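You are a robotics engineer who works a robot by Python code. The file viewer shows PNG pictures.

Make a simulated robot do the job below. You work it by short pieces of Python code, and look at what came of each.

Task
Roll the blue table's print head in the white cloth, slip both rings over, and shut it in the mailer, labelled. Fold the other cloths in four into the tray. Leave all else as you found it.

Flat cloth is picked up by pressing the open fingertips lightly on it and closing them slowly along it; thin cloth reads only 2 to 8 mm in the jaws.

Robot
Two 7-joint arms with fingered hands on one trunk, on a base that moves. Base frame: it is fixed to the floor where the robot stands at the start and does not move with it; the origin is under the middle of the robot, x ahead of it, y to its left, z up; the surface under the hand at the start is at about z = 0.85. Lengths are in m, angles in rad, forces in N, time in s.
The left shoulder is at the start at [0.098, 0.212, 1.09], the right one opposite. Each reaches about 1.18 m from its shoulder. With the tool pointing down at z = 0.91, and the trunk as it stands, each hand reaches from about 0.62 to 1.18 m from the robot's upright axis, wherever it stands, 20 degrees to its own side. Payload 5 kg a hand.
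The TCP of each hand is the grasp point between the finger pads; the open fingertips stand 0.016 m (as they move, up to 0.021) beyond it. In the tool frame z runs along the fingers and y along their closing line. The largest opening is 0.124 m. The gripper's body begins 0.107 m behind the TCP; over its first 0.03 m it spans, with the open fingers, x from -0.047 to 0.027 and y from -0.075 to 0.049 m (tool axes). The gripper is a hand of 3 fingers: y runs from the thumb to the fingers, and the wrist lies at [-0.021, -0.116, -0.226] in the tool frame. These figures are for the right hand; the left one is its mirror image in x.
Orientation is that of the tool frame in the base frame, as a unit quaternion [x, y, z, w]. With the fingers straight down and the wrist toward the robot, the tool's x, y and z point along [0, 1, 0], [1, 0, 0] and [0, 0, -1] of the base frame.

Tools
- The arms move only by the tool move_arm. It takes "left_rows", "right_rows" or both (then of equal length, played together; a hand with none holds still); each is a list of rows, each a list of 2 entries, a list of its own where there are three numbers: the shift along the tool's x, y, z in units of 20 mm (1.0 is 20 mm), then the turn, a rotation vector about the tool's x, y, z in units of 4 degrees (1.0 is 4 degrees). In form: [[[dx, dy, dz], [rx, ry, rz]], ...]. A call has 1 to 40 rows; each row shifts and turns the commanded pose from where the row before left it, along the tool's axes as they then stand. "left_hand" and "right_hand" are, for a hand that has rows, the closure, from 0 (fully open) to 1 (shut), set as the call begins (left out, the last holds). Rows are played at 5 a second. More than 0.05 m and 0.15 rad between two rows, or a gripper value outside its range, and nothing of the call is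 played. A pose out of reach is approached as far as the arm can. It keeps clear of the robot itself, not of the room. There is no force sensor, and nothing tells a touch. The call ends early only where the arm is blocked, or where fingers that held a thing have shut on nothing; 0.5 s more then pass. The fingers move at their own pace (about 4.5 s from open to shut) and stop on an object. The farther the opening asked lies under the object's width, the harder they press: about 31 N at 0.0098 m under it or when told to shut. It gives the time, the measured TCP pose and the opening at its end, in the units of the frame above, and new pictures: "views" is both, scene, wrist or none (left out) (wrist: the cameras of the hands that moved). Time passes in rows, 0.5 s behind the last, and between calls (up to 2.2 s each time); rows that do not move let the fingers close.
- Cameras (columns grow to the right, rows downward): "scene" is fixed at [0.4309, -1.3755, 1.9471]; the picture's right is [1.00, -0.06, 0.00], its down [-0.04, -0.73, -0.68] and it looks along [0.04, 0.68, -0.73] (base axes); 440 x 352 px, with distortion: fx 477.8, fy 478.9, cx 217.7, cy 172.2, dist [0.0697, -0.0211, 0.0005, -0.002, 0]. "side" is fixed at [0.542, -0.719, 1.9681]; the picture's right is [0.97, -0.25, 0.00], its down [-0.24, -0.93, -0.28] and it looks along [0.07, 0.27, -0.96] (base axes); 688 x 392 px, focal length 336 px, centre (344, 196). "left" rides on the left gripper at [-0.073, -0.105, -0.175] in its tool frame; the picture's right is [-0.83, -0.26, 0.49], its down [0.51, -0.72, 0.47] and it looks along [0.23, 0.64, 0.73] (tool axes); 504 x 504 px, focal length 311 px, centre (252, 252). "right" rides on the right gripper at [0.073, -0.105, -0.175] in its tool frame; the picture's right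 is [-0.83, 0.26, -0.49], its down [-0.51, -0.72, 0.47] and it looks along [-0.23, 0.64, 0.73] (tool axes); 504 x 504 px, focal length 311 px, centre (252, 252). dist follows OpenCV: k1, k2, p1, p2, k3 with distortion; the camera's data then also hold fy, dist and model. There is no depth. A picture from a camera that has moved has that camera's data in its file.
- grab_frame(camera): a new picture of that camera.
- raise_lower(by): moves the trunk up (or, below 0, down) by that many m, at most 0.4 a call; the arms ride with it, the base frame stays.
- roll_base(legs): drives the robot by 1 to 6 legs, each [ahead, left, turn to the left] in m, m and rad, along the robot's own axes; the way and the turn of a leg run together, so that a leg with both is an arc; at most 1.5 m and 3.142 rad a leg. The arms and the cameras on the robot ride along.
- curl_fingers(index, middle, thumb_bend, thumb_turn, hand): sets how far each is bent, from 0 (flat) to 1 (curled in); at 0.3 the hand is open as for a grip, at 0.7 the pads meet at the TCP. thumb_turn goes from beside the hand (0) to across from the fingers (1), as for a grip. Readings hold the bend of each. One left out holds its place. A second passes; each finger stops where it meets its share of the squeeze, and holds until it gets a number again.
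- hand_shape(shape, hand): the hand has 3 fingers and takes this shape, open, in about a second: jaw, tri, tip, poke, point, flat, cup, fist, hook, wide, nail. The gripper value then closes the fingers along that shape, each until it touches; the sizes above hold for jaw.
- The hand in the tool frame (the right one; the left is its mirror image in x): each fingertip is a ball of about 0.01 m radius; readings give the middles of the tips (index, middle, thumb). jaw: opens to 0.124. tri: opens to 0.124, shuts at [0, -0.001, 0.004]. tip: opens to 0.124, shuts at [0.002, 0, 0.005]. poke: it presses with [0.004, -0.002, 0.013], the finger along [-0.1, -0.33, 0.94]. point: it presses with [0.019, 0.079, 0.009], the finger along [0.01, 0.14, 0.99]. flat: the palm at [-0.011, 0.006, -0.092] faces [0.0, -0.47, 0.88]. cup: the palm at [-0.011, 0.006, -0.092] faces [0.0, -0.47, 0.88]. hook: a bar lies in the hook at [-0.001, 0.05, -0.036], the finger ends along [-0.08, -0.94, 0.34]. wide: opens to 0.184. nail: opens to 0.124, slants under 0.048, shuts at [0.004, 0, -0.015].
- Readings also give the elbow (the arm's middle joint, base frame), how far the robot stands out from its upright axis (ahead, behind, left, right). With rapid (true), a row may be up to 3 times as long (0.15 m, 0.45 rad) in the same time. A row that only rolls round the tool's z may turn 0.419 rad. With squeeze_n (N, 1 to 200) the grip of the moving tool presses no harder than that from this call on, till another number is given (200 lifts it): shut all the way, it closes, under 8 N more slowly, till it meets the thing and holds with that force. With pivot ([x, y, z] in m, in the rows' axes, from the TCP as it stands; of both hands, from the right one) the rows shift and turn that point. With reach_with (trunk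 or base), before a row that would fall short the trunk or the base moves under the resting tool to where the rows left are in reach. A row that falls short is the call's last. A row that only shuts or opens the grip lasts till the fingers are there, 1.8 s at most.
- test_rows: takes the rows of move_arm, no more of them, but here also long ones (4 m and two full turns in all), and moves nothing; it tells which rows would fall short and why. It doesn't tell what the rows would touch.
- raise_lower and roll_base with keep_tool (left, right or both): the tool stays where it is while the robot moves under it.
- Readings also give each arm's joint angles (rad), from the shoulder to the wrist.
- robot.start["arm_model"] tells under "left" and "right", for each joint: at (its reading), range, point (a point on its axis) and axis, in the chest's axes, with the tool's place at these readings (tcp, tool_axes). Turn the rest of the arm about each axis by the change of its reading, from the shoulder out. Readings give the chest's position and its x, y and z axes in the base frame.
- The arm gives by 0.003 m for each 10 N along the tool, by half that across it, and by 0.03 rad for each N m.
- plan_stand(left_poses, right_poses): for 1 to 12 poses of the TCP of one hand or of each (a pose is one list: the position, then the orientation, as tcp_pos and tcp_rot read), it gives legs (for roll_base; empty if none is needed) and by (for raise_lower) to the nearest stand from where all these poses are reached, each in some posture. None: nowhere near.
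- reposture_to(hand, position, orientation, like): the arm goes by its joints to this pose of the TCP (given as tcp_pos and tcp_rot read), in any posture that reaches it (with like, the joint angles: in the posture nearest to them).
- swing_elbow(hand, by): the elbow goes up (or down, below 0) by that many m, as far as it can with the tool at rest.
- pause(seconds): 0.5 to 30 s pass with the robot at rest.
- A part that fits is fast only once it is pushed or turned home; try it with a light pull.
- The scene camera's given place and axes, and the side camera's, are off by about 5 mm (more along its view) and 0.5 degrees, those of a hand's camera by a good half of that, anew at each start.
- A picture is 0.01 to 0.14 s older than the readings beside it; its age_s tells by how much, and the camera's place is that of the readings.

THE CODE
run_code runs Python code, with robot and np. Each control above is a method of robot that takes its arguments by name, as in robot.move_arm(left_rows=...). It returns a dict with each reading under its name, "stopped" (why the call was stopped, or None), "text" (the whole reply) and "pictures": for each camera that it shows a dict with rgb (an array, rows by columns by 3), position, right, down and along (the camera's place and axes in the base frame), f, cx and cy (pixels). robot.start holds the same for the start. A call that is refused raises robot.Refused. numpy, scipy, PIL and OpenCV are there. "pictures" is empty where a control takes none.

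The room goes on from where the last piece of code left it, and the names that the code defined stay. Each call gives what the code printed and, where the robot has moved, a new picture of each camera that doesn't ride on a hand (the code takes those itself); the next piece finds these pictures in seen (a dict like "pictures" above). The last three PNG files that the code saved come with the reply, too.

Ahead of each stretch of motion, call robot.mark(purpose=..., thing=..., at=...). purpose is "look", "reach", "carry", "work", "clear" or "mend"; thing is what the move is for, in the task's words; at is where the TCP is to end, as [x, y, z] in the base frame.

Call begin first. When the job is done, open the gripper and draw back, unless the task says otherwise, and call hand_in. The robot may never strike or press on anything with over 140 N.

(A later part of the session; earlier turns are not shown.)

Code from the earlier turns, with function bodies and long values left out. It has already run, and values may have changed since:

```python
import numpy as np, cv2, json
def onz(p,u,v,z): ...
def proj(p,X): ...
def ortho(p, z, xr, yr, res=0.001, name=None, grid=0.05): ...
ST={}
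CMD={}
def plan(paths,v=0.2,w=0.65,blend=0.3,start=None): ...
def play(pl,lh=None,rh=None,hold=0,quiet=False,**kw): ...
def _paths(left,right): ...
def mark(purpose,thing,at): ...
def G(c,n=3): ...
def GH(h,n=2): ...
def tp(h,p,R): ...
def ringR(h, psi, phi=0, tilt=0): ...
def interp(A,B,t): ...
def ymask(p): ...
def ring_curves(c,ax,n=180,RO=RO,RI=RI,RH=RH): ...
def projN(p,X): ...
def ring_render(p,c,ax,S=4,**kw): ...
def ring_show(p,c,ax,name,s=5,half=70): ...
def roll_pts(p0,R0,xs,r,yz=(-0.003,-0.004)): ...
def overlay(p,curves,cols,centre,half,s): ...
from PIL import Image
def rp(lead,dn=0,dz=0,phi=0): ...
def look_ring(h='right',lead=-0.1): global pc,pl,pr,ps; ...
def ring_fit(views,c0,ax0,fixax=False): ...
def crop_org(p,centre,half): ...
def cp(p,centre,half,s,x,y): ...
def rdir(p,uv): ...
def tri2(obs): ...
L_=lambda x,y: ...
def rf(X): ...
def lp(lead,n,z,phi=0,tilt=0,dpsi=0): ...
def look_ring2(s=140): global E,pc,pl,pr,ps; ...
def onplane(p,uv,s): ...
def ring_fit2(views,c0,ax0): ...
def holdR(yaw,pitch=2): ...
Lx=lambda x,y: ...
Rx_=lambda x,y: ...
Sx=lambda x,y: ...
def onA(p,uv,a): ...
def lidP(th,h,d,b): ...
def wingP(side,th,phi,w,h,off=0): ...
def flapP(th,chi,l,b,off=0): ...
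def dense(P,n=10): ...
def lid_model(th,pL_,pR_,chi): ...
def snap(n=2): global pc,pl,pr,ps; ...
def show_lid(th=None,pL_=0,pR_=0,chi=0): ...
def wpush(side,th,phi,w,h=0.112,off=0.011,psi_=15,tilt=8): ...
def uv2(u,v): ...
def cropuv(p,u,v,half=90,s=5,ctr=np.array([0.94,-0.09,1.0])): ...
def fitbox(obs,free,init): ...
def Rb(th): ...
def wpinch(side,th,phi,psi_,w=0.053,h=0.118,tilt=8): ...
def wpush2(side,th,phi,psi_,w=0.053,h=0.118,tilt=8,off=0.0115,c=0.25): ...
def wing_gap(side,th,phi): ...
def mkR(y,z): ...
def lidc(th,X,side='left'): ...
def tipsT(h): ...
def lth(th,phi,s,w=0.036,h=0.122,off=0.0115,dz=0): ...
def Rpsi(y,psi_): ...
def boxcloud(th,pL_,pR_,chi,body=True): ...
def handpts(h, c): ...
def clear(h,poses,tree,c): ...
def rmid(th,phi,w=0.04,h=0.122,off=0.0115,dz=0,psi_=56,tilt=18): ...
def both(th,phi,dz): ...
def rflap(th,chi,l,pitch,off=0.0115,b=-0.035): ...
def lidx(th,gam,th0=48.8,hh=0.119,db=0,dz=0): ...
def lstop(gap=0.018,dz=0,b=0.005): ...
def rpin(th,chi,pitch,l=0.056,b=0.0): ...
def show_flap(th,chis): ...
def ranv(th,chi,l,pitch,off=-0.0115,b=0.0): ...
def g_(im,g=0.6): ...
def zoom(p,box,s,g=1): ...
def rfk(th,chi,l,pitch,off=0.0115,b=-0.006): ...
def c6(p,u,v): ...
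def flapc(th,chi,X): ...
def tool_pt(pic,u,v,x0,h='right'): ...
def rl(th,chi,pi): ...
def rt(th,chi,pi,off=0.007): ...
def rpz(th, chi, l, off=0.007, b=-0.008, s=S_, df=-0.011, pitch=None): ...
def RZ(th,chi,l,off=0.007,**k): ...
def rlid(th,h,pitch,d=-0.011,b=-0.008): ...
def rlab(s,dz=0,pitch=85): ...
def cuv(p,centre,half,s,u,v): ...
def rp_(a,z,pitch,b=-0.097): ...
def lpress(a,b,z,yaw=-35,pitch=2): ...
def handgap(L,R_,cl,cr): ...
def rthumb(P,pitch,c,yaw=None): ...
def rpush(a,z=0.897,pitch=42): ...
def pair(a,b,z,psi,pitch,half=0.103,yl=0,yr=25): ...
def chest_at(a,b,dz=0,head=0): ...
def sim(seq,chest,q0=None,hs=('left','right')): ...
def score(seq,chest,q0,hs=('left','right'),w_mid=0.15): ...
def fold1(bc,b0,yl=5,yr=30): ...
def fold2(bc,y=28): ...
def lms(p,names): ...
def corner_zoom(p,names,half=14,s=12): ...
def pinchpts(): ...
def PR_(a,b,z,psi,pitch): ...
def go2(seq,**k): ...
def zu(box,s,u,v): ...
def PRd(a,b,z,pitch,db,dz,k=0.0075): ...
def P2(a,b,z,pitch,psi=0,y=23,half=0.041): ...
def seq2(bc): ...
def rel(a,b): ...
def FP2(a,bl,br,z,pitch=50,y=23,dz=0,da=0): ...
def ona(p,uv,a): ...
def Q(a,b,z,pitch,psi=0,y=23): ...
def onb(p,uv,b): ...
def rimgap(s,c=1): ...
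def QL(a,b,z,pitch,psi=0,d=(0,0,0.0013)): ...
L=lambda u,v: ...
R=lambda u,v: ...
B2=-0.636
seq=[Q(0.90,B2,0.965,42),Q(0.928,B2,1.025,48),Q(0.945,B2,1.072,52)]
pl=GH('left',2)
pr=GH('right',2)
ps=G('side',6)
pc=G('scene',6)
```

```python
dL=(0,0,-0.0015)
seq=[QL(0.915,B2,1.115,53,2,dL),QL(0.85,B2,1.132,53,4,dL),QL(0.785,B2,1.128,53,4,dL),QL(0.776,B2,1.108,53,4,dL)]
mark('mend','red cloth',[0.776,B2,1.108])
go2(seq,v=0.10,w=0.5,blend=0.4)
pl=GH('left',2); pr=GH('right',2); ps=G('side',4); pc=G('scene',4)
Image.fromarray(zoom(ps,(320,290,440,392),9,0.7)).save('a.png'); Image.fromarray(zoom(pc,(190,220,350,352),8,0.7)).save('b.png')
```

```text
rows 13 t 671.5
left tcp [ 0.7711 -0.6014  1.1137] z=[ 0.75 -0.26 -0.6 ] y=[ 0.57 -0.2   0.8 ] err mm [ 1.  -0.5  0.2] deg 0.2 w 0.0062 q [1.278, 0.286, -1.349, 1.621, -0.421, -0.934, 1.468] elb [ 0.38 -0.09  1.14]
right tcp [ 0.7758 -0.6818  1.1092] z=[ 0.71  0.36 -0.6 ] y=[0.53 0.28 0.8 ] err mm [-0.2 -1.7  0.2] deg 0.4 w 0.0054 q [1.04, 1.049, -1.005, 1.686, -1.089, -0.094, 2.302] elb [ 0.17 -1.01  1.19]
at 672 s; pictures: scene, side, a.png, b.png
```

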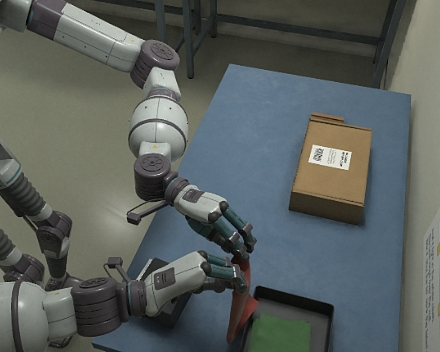

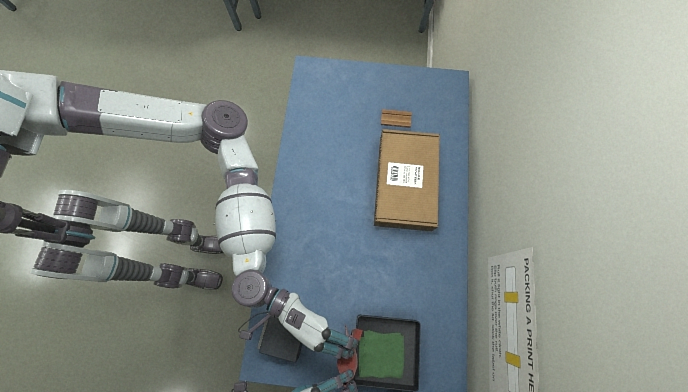

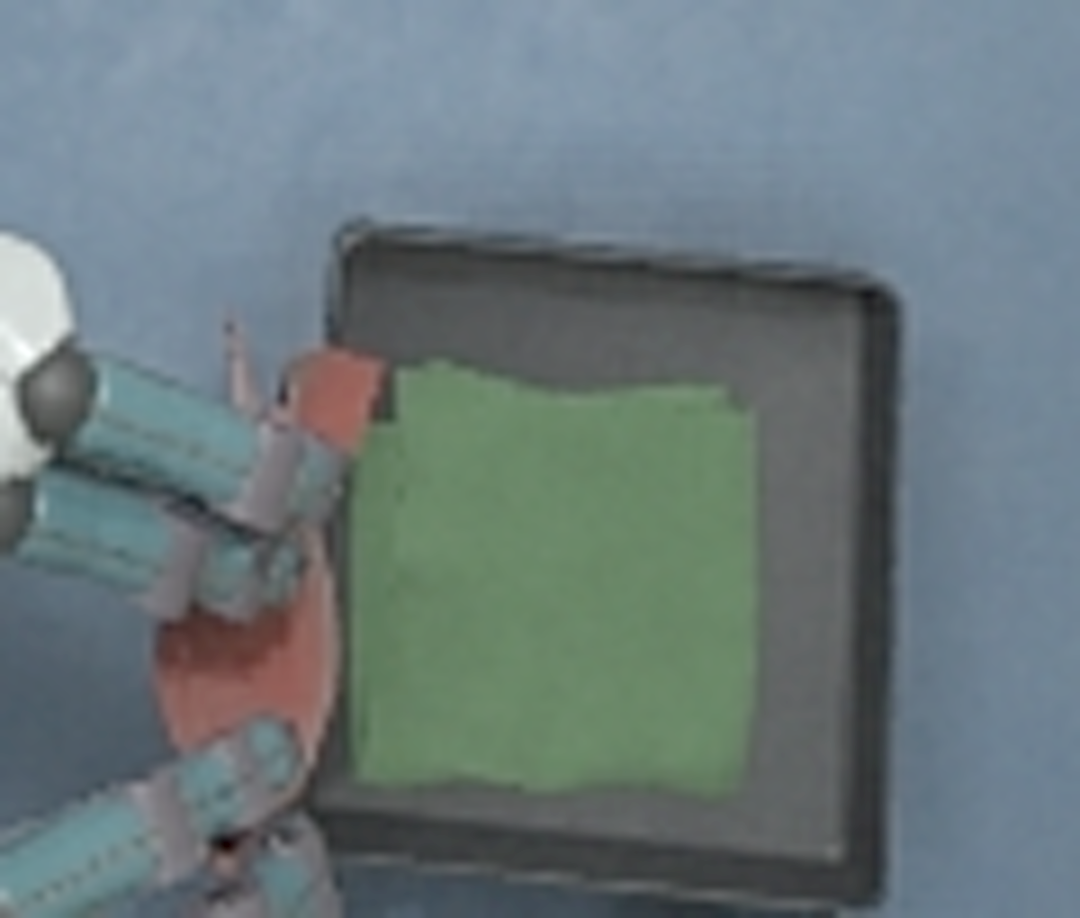

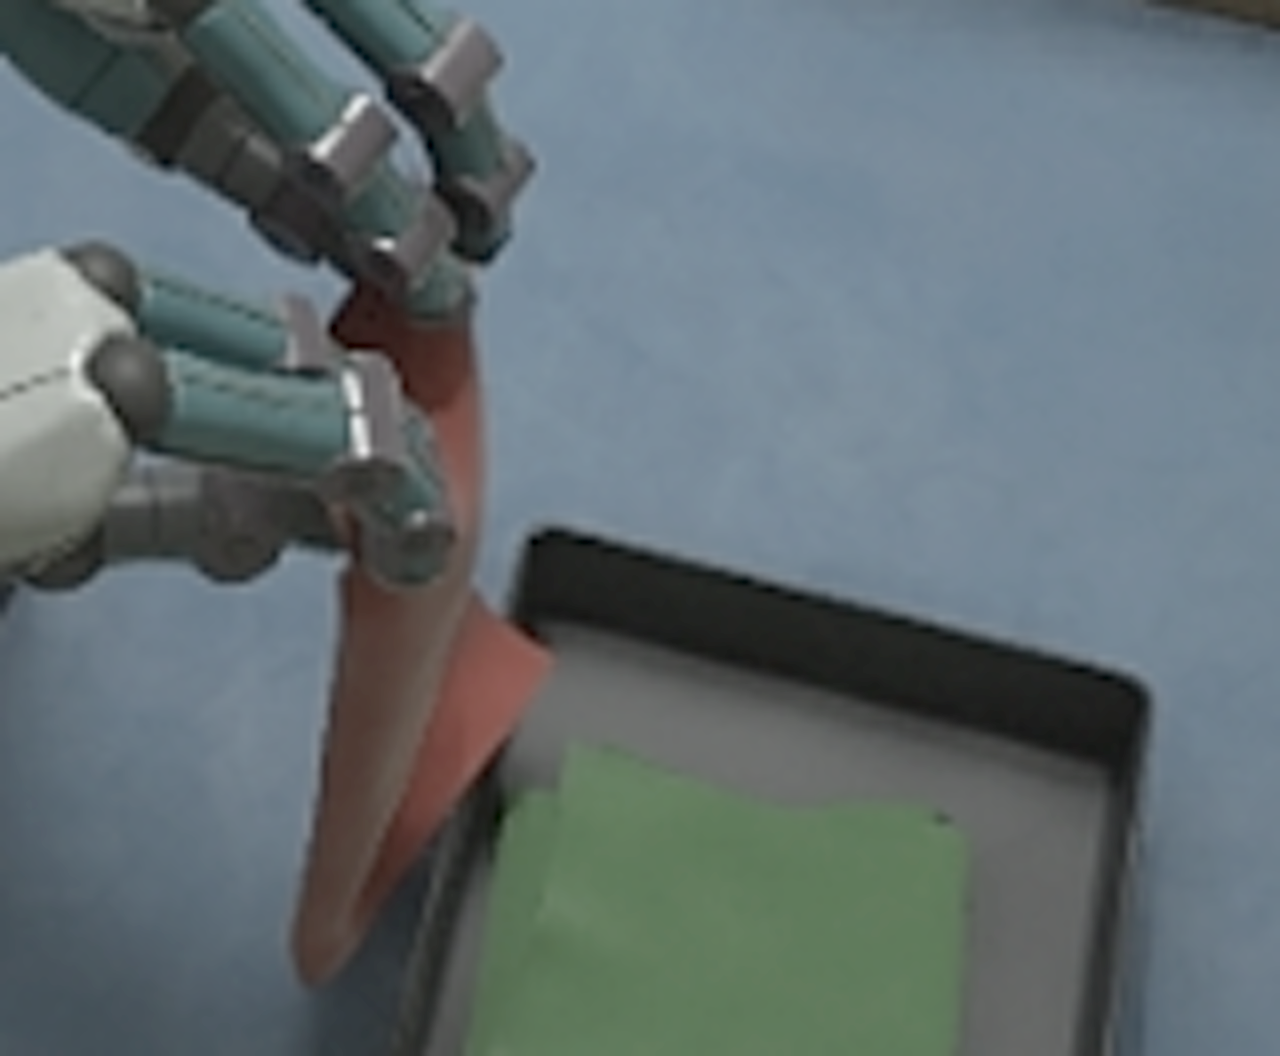

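```python
go2([QL(0.762,B2,1.128,53,3,(0,0,0))],v=0.06)
pl=GH('left',2); pr=GH('right',2); ps=G('side',5); pc=G('scene',5)
Image.fromarray(zoom(ps,(320,305,380,392),13,0.7)).save('a.png'); Image.fromarray(zoom(pc,(195,240,275,352),11,0.7)).save('b.png')
```

```text
rows 4 t 673.2
left tcp [ 0.7581 -0.6015  1.1345] z=[ 0.75 -0.27 -0.6 ] y=[ 0.57 -0.21  0.8 ] err mm [ 1.4 -0.7 -0.5] deg 0.1 w 0.0062 q [1.29, 0.302, -1.337, 1.677, -0.382, -0.955, 1.429] elb [ 0.38 -0.08  1.14]
right tcp [ 0.7616 -0.6811  1.1275] z=[ 0.72  0.34 -0.6 ] y=[0.54 0.26 0.8 ] err mm [ 0.2 -1.  -0. ] deg 0.3 w 0.0054 q [1.169, 1.115, -1.171, 1.756, -0.934, -0.185, 2.224] elb [ 0.16 -1.03  1.23]
at 674 s; pictures: scene, side, a.png, b.png
```

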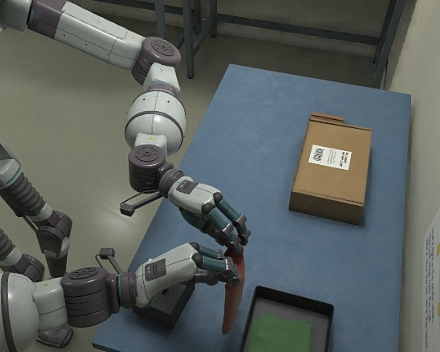

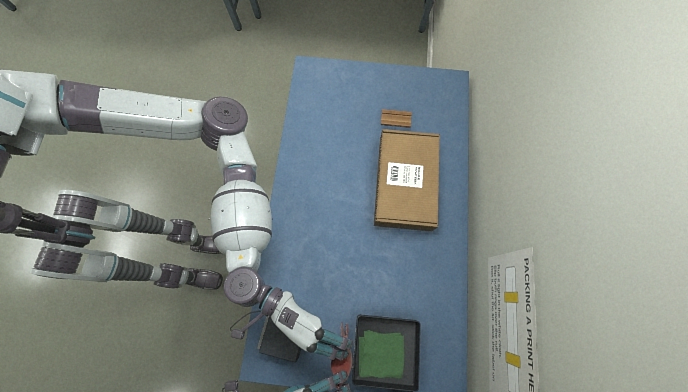

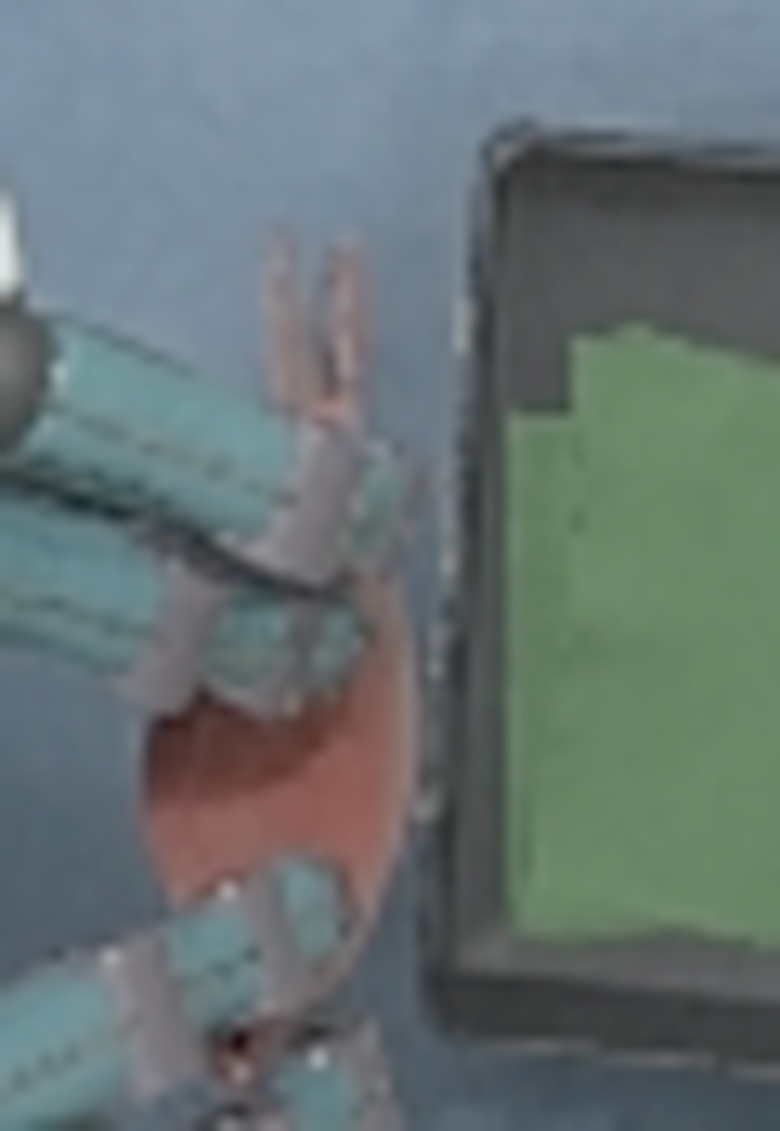

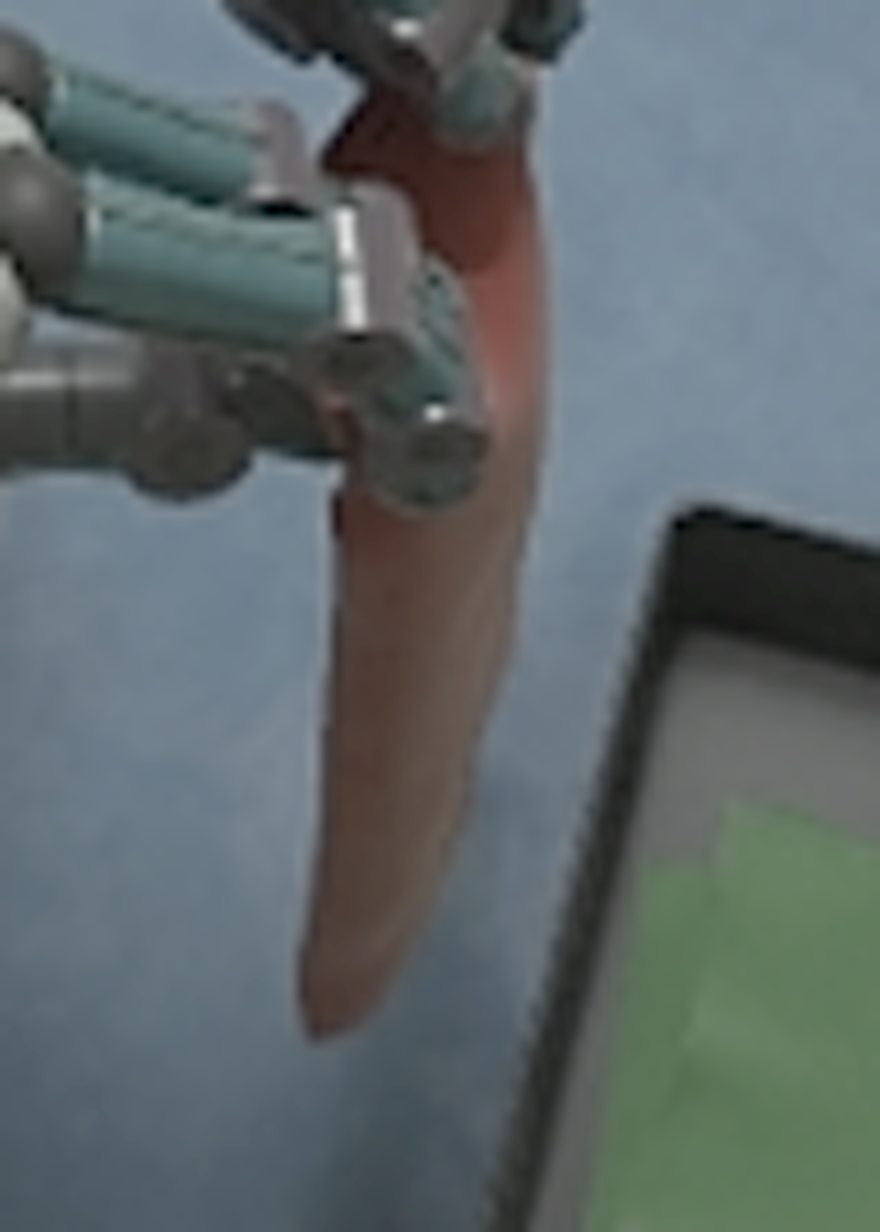

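```python
bs=(320,305); bc_=(195,240)
print('front corner',tri2([(ps,zu(bs,13,352,235)),(pc,zu(bc_,11,514,640))]))
print('back',onz(ps,*zu(bs,13,282,228),0.9))
for b in(-0.685,-0.69,-0.695): print('crease bottom',onb(pc,zu(bc_,11,322,1043),b).round(4))
```

```text
front corner (array([ 0.7736693 , -0.57313385,  0.86440666]), [0.7, 0.7])
back [ 0.75620607 -0.57062842  0.9       ]
crease bottom [ 0.7621 -0.685   0.8902]
crease bottom [ 0.7635 -0.69    0.9018]
crease bottom [ 0.7648 -0.695   0.9134]
at 674 s; pictures: none, as the robot has not moved
```

```python
z0=(0,0,0)
seq=[QL(0.785,B2,1.111,53,3,z0),QL(0.83,B2,1.102,53,3,z0),QL(0.872,B2,1.084,52,3,z0),QL(0.915,B2,1.056,51,2,z0),QL(0.945,B2,1.02,49,2,z0)]
mark('work','red cloth',[0.945,B2,1.02])
go2(seq,v=0.06,w=0.5,blend=0.5)
pl=GH('left',2); pr=GH('right',2); ps=G('side',6); pc=G('scene',6)
Image.fromarray(np.hstack([zoom(pl,(0,0,504,504),1.8,0.7),zoom(pr,(0,0,504,504),1.8,0.7)])).save('c.png')
Image.fromarray(ortho(ps,0.872,(0.78,1.02),(-0.76,-0.52),0.00025,None,0.02)).save('a.png'); Image.fromarray(zoom(pc,(230,260,350,352),11,0.65)).save('b.png')
```

```text
rows 21 t 679.5
left tcp [ 0.9413 -0.5999  1.0267] z=[ 0.7  -0.27 -0.66] y=[ 0.61 -0.24  0.75] err mm [ 0.8  0.9 -0.5] deg 0.1 w 0.0062 q [1.318, 0.063, -1.293, 0.915, -0.559, -0.45, 1.655] elb [ 0.4  -0.19  1.15]
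right tcp [ 0.9435 -0.6816  1.0202] z=[ 0.69  0.32 -0.65] y=[0.59 0.27 0.76] err mm [-0.3 -1.6  0.5] deg 0.4 w 0.0054 q [1.021, 0.532, -0.576, 1.021, -1.143, 0.321, 1.902] elb [ 0.29 -0.84  1.09]
at 680 s; pictures: scene, side, c.png, a.png, b.png
```

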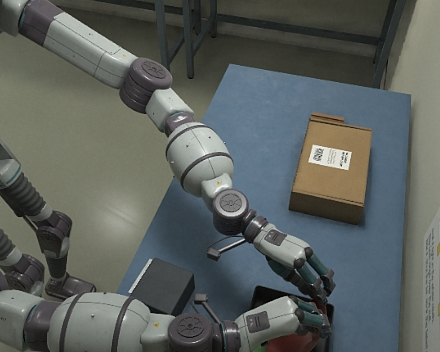

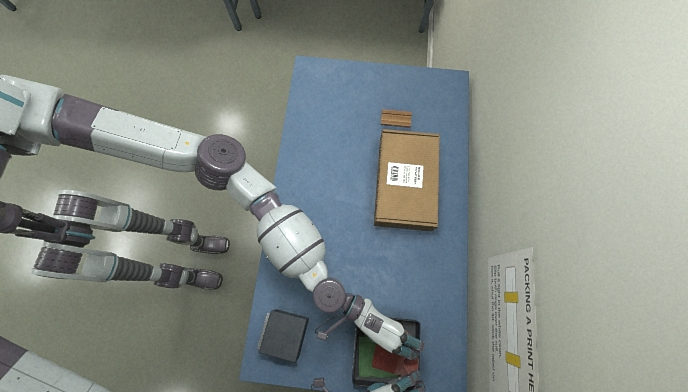

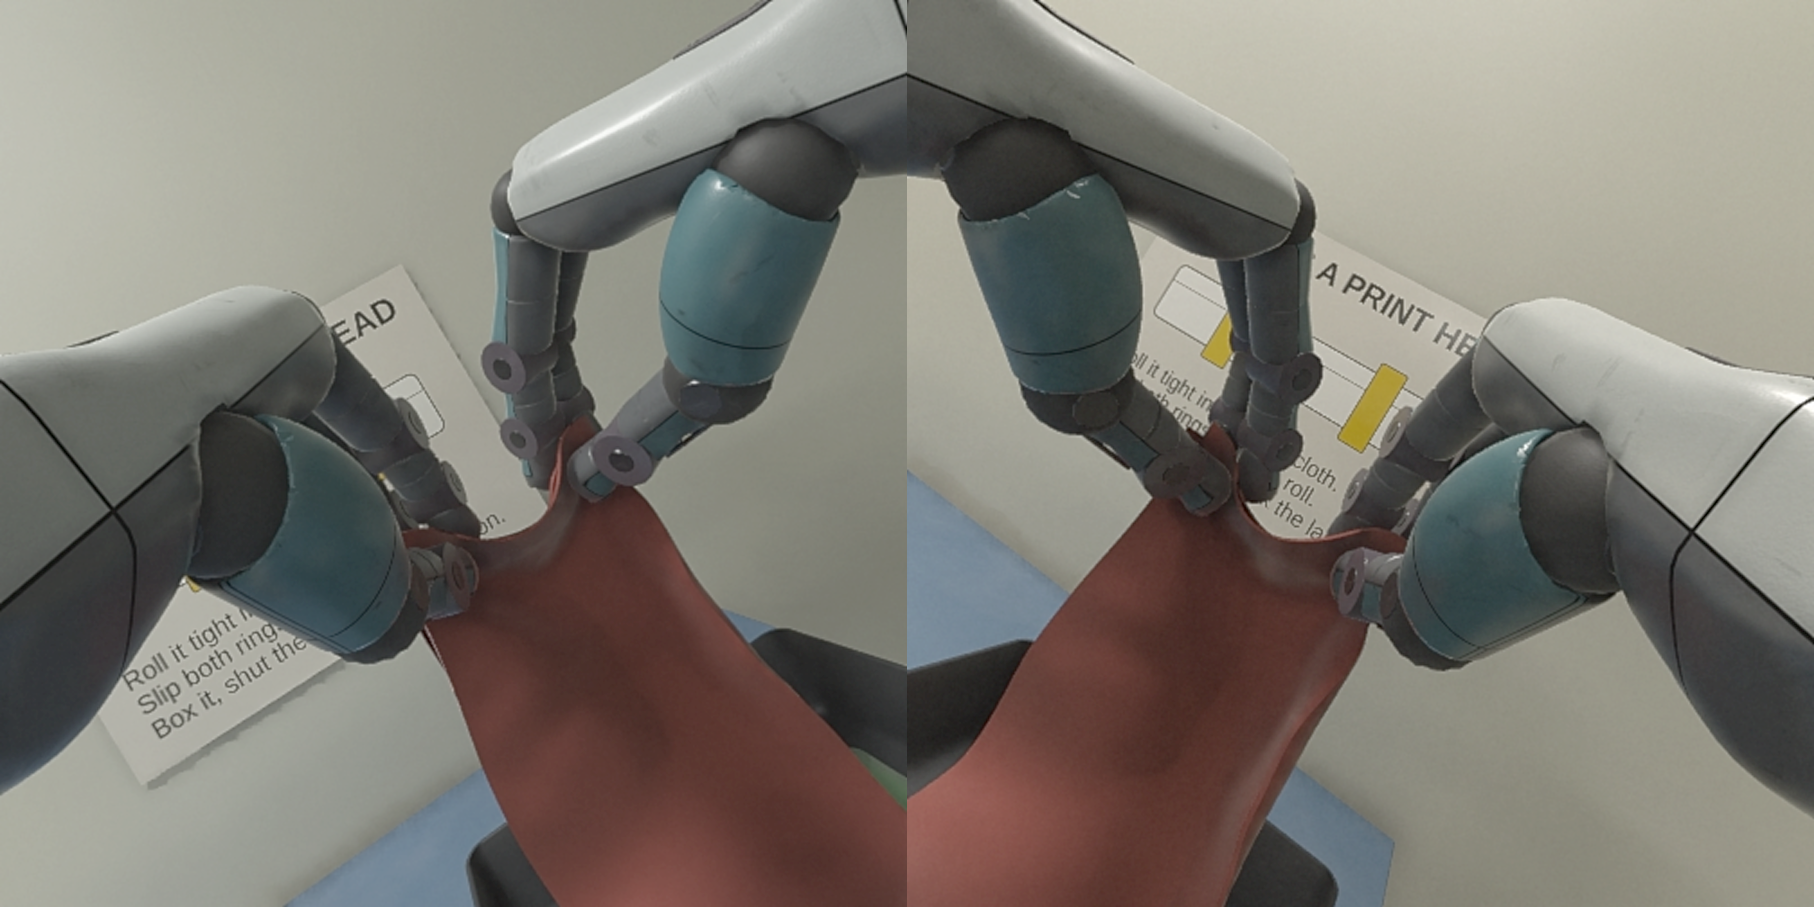

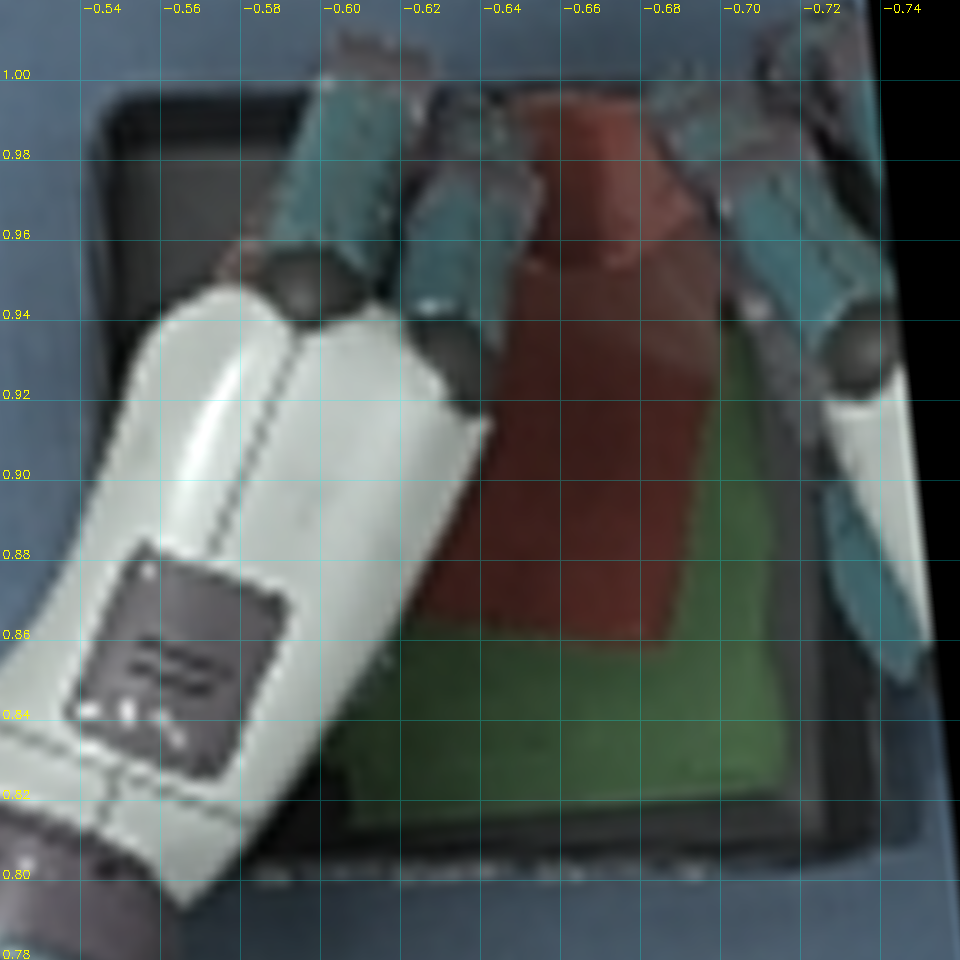

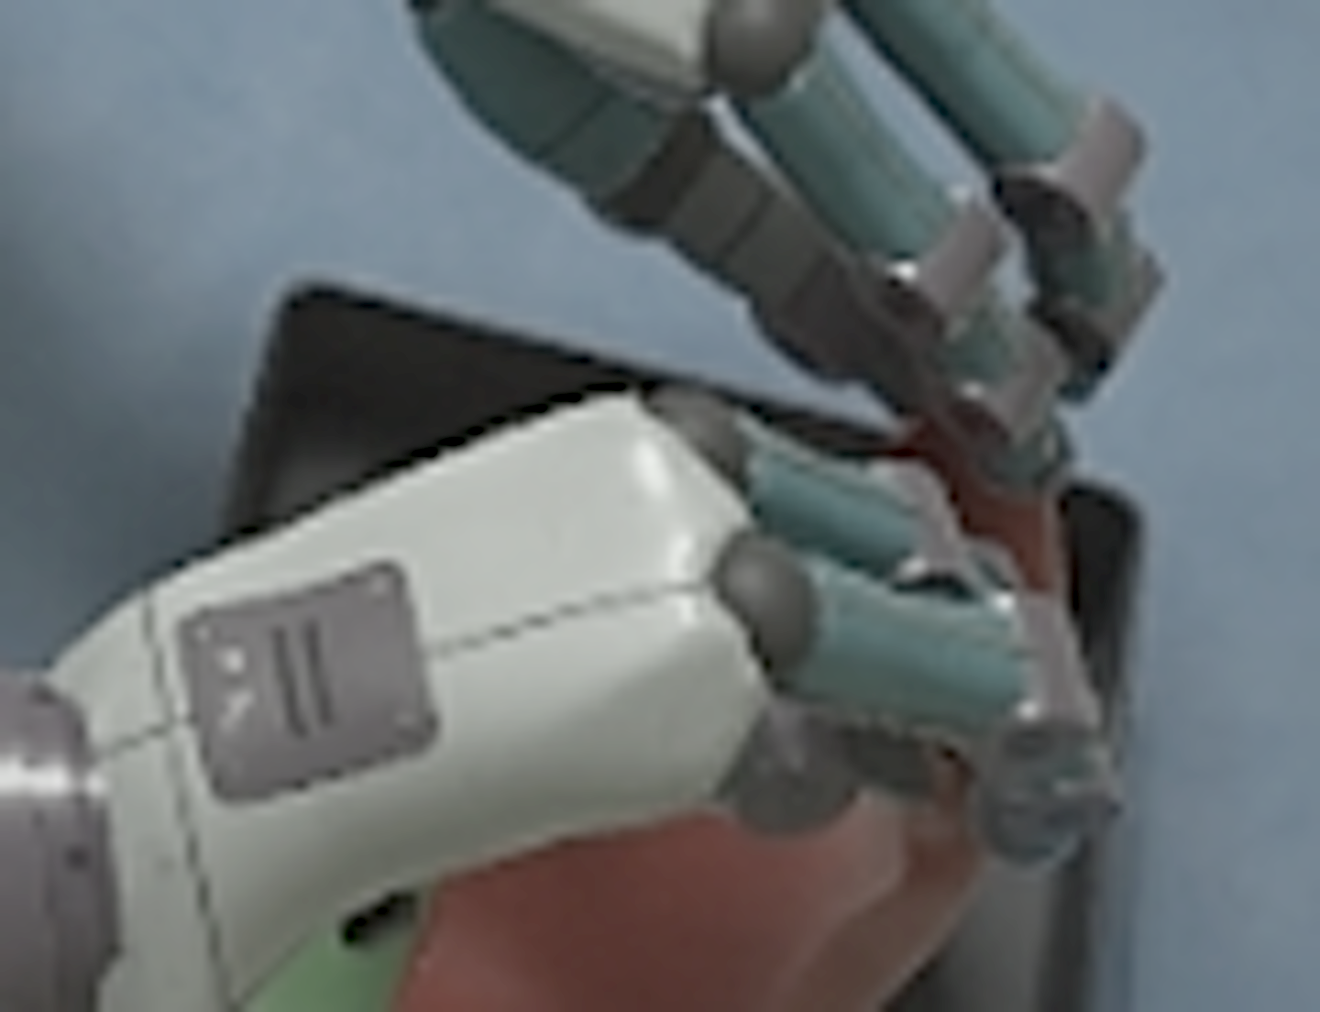

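```python
seq=[Q(0.957,B2,0.985,46,0),Q(0.966,B2,0.962,44,-2),Q(0.958,B2,0.942,41,-4),Q(0.93,B2+0.001,0.927,39,-5),Q(0.905,B2+0.003,0.917,38,-6)]
print([rimgap(s) for s in seq])
mark('work','red cloth',[0.905,B2,0.917])
go2(seq,v=0.055,w=0.4,blend=0.5)
pl=GH('left',3); pr=GH('right',3); ps=G('side',4); pc=G('scene',4)
Image.fromarray(np.hstack([zoom(pl,(190,190,430,450),3.8,0.6),zoom(pr,(60,190,300,450),3.8,0.6)])).save('c.png')
Image.fromarray(ortho(ps,0.878,(0.78,1.02),(-0.76,-0.52),0.00025,None,0.02)).save('a.png'); Image.fromarray(zoom(pc,(210,230,370,352),8,0.7)).save('b.png')
```

```text
[[81, 81], [56, 58], [43, 47], [33, 42], [24, 33]]
rows 16 t 684.0
left tcp [ 0.9075 -0.5981  0.9245] z=[ 0.54 -0.3  -0.79] y=[ 0.69 -0.38  0.62] err mm [ 1.  -0.4 -0.2] deg 0.3 w 0.0062 q [1.363, 0.087, -1.545, 0.859, -0.335, -0.298, 1.674] elb [ 0.4  -0.18  1.16]
right tcp [ 0.8991 -0.6773  0.9179] z=[ 0.59  0.18 -0.79] y=[0.75 0.23 0.61] err mm [ 0.1 -1.2  0.6] deg 0.2 w 0.0054 q [1.368, 0.738, -1.6, 1.15, -0.942, -0.199, 2.395] elb [ 0.31 -0.91  1.2 ]
at 684 s; pictures: scene, side, c.png, a.png, b.png
```

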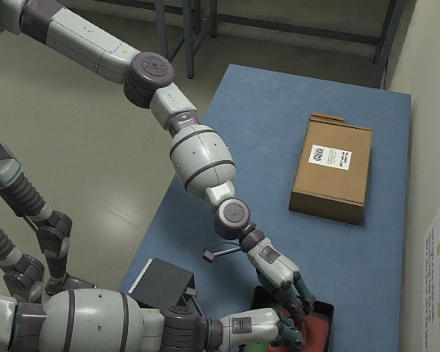

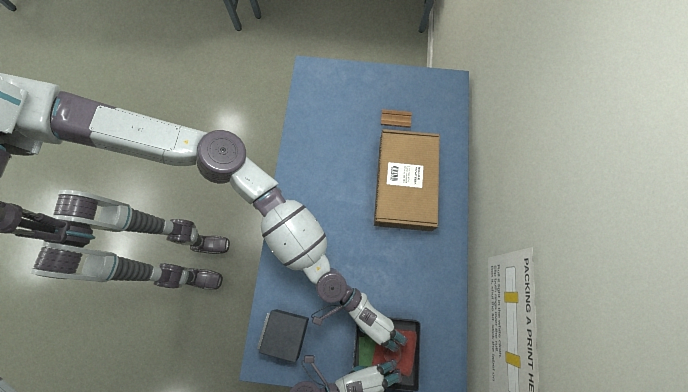

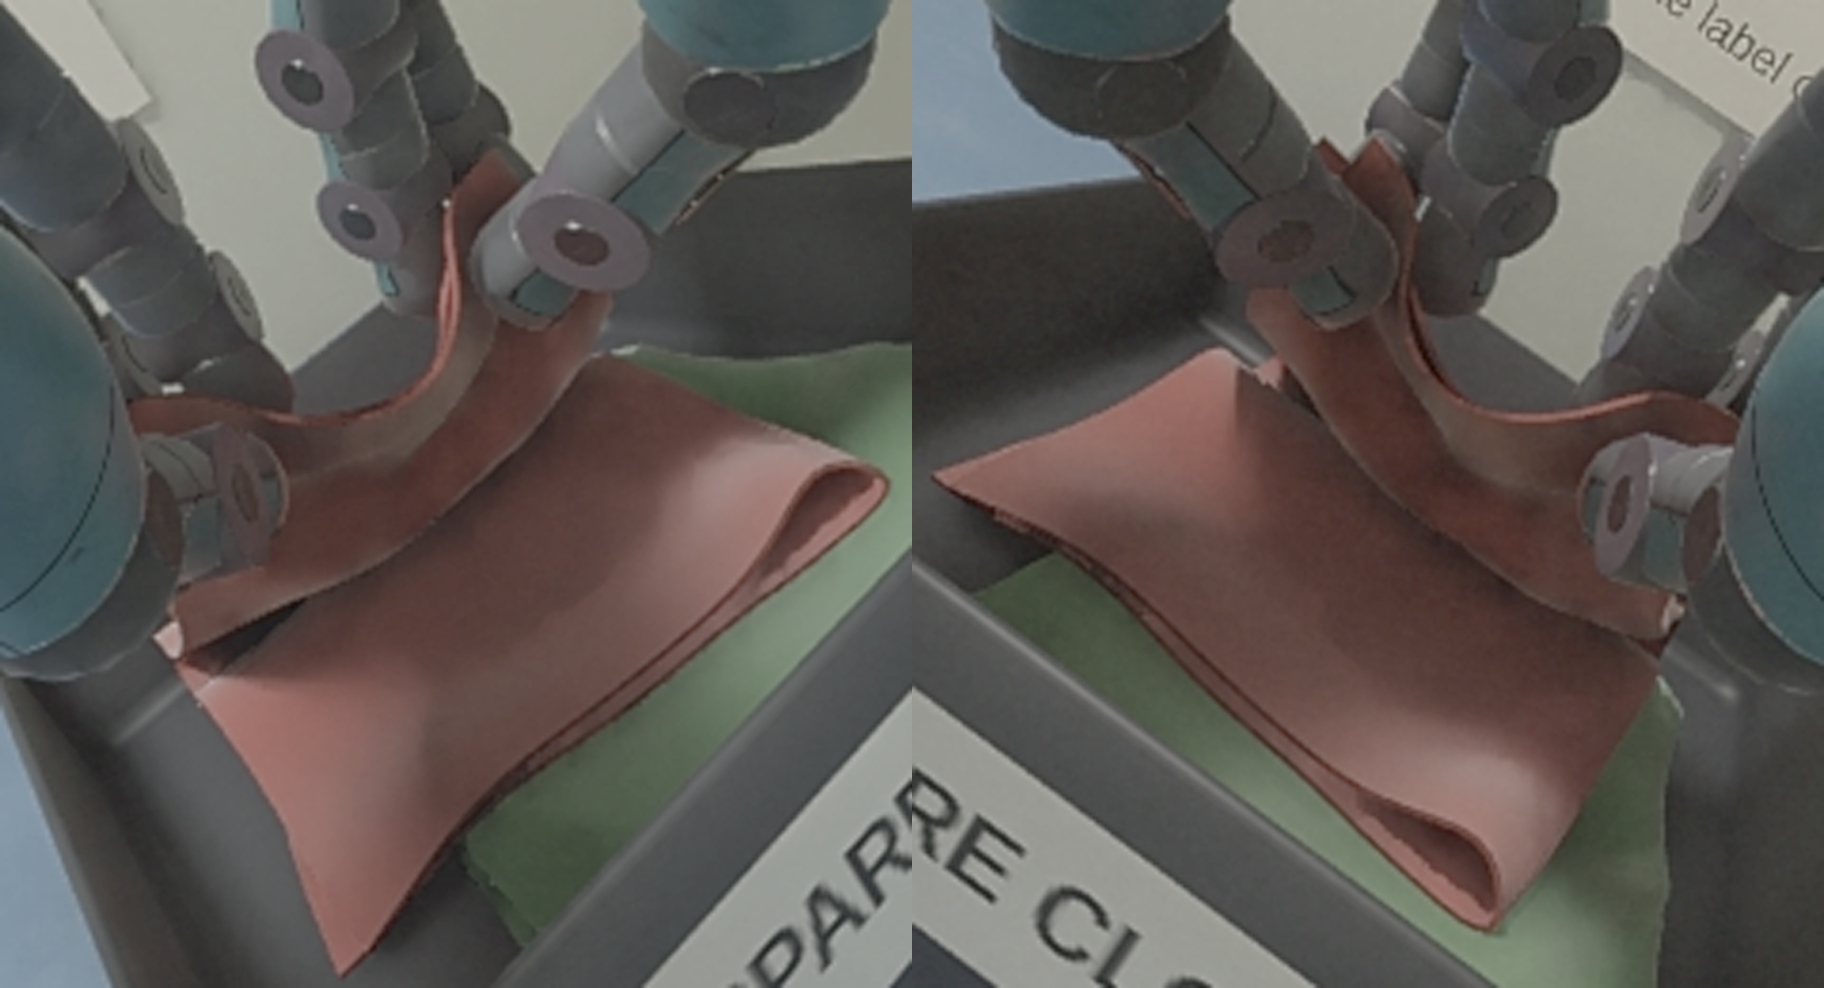

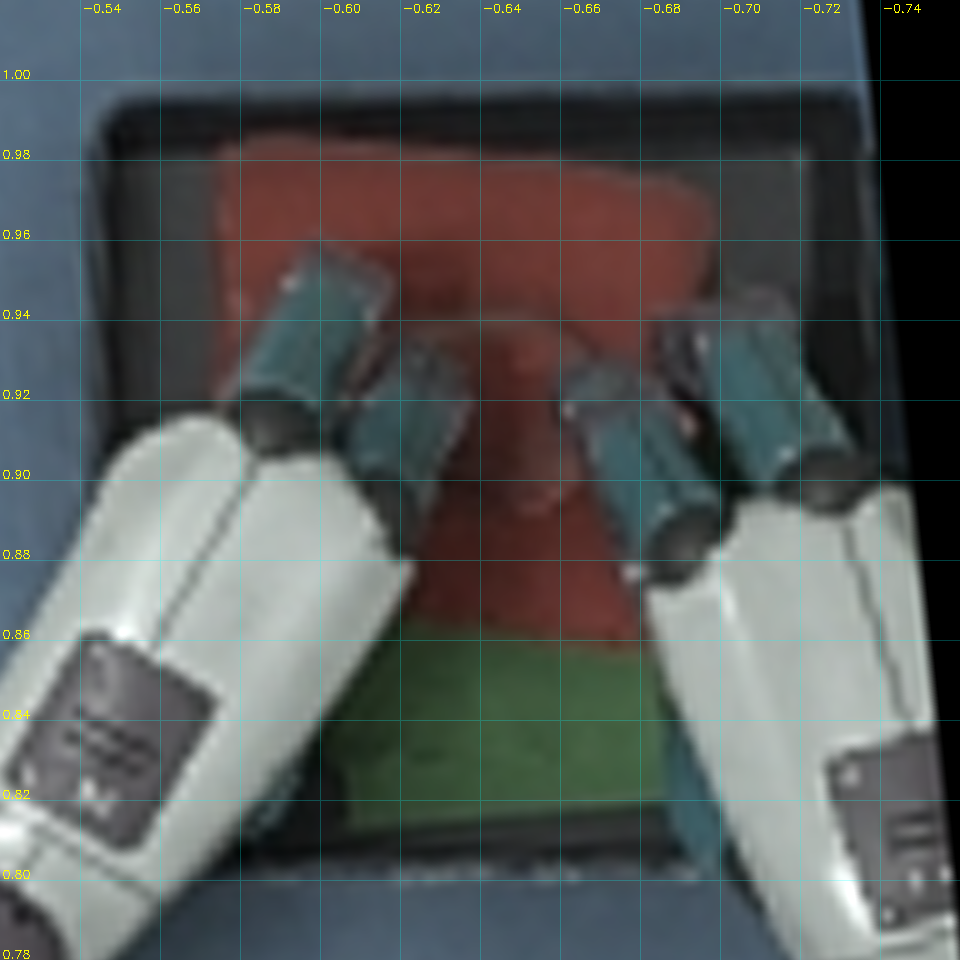

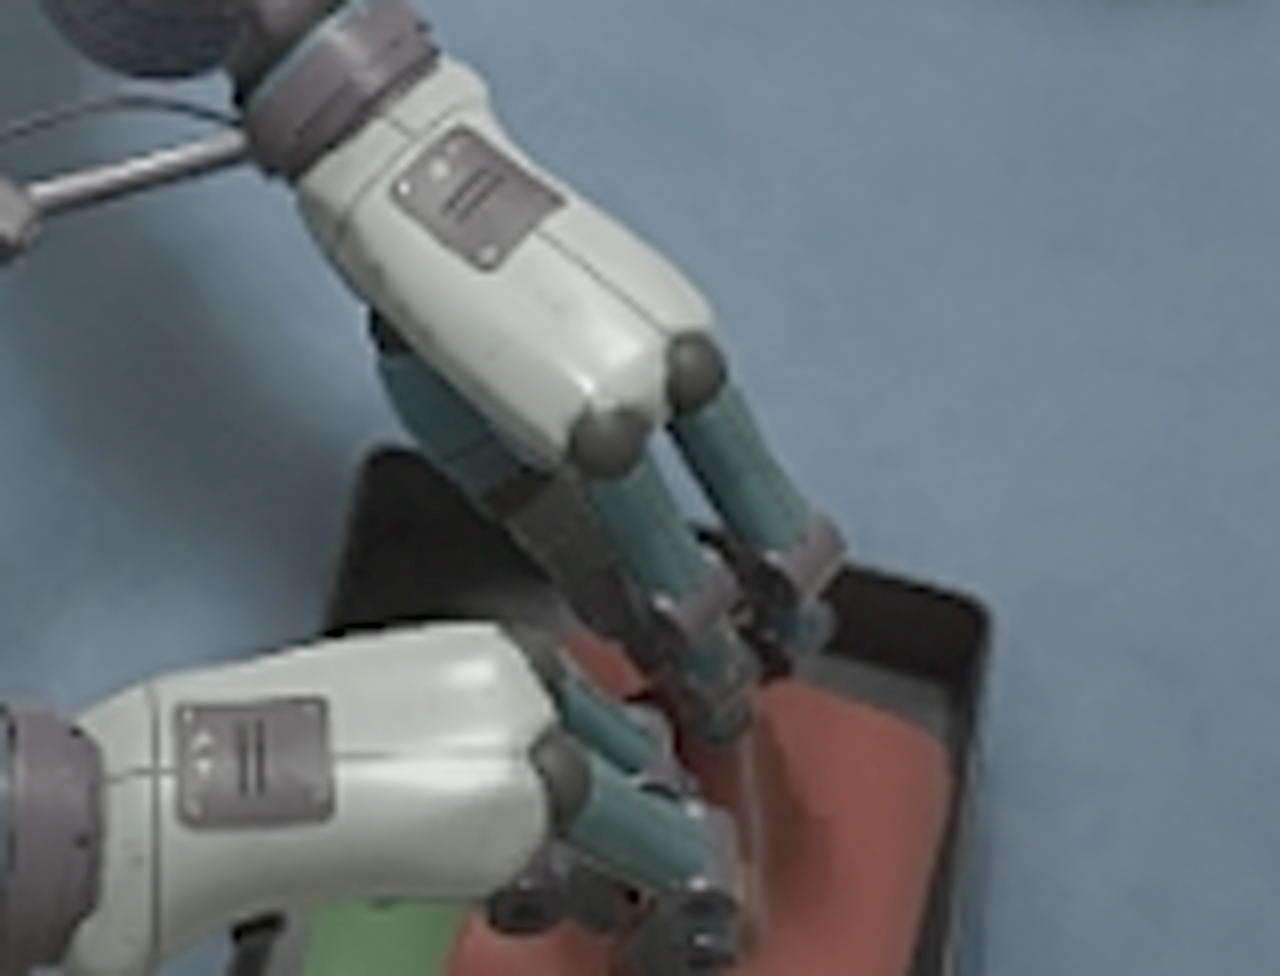

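```python
print(ST['left_shape'],ST['right_shape'])
s=Q(0.893,B2+0.003,0.913,39,-6); s_up=Q(0.888,B2+0.003,0.934,39,-6)
print(rimgap(s),rimgap(s,0.8),rimgap(s_up,0.6),handgap(s_up['left'],s_up['right'],0.6,0.6))
go2([s],v=0.04)
mark('clear','red cloth',[0.888,B2,0.934])
up=plan(_paths([s_up['left']],[s_up['right']]),0.018,0.4,0.3)
pl_={h:[CMD[h]]*4+up[h] for h in up}
play(pl_,lh=0.6,rh=0.6)
pl=GH('left',3); pr=GH('right',3); ps=G('side',4); pc=G('scene',4)
Image.fromarray(np.hstack([zoom(pl,(190,220,450,500),3.5,0.6),zoom(pr,(40,220,300,500),3.5,0.6)])).save('c.png')
Image.fromarray(ortho(ps,0.878,(0.78,1.02),(-0.76,-0.52),0.00025,None,0.02)).save('a.png'); Image.fromarray(zoom(pc,(210,230,370,352),8,0.7)).save('b.png')
```

```text
fingers fingers
[19, 22] [15, 17] [26, 30] (14, (np.int64(0), np.int64(0)))
rows 4 t 685.2
left tcp [ 0.895  -0.5978  0.9202] z=[ 0.55 -0.3  -0.78] y=[ 0.68 -0.38  0.63] err mm [ 0.6 -0.1 -0.5] deg 0.0 w 0.0062 q [1.335, 0.11, -1.518, 0.916, -0.384, -0.332, 1.679] elb [ 0.4  -0.17  1.15]
right tcp [ 0.8873 -0.6772  0.9137] z=[ 0.6   0.18 -0.78] y=[0.74 0.23 0.63] err mm [ 0.4 -1.   0.5] deg 0.2 w 0.0054 q [1.363, 0.759, -1.621, 1.192, -0.953, -0.25, 2.412] elb [ 0.3  -0.91  1.2 ]
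rows 12 t 688.9
left tcp [ 0.8903 -0.5974  0.9413] z=[ 0.55 -0.3  -0.78] y=[ 0.68 -0.38  0.63] err mm [ 0.8  0.3 -0.4] deg 0.1 w 0.0488 q [1.382, 0.14, -1.574, 0.984, -0.312, -0.377, 1.676] elb [ 0.41 -0.16  1.17]
right tcp [ 0.8825 -0.6777  0.9341] z=[ 0.6   0.18 -0.78] y=[0.74 0.22 0.63] err mm [ 0.5 -1.6 -0.1] deg 0.3 w 0.05 q [1.417, 0.787, -1.674, 1.248, -0.85, -0.267, 2.342] elb [ 0.3  -0.93  1.22]
at 689 s; pictures: scene, side, c.png, a.png, b.png
```

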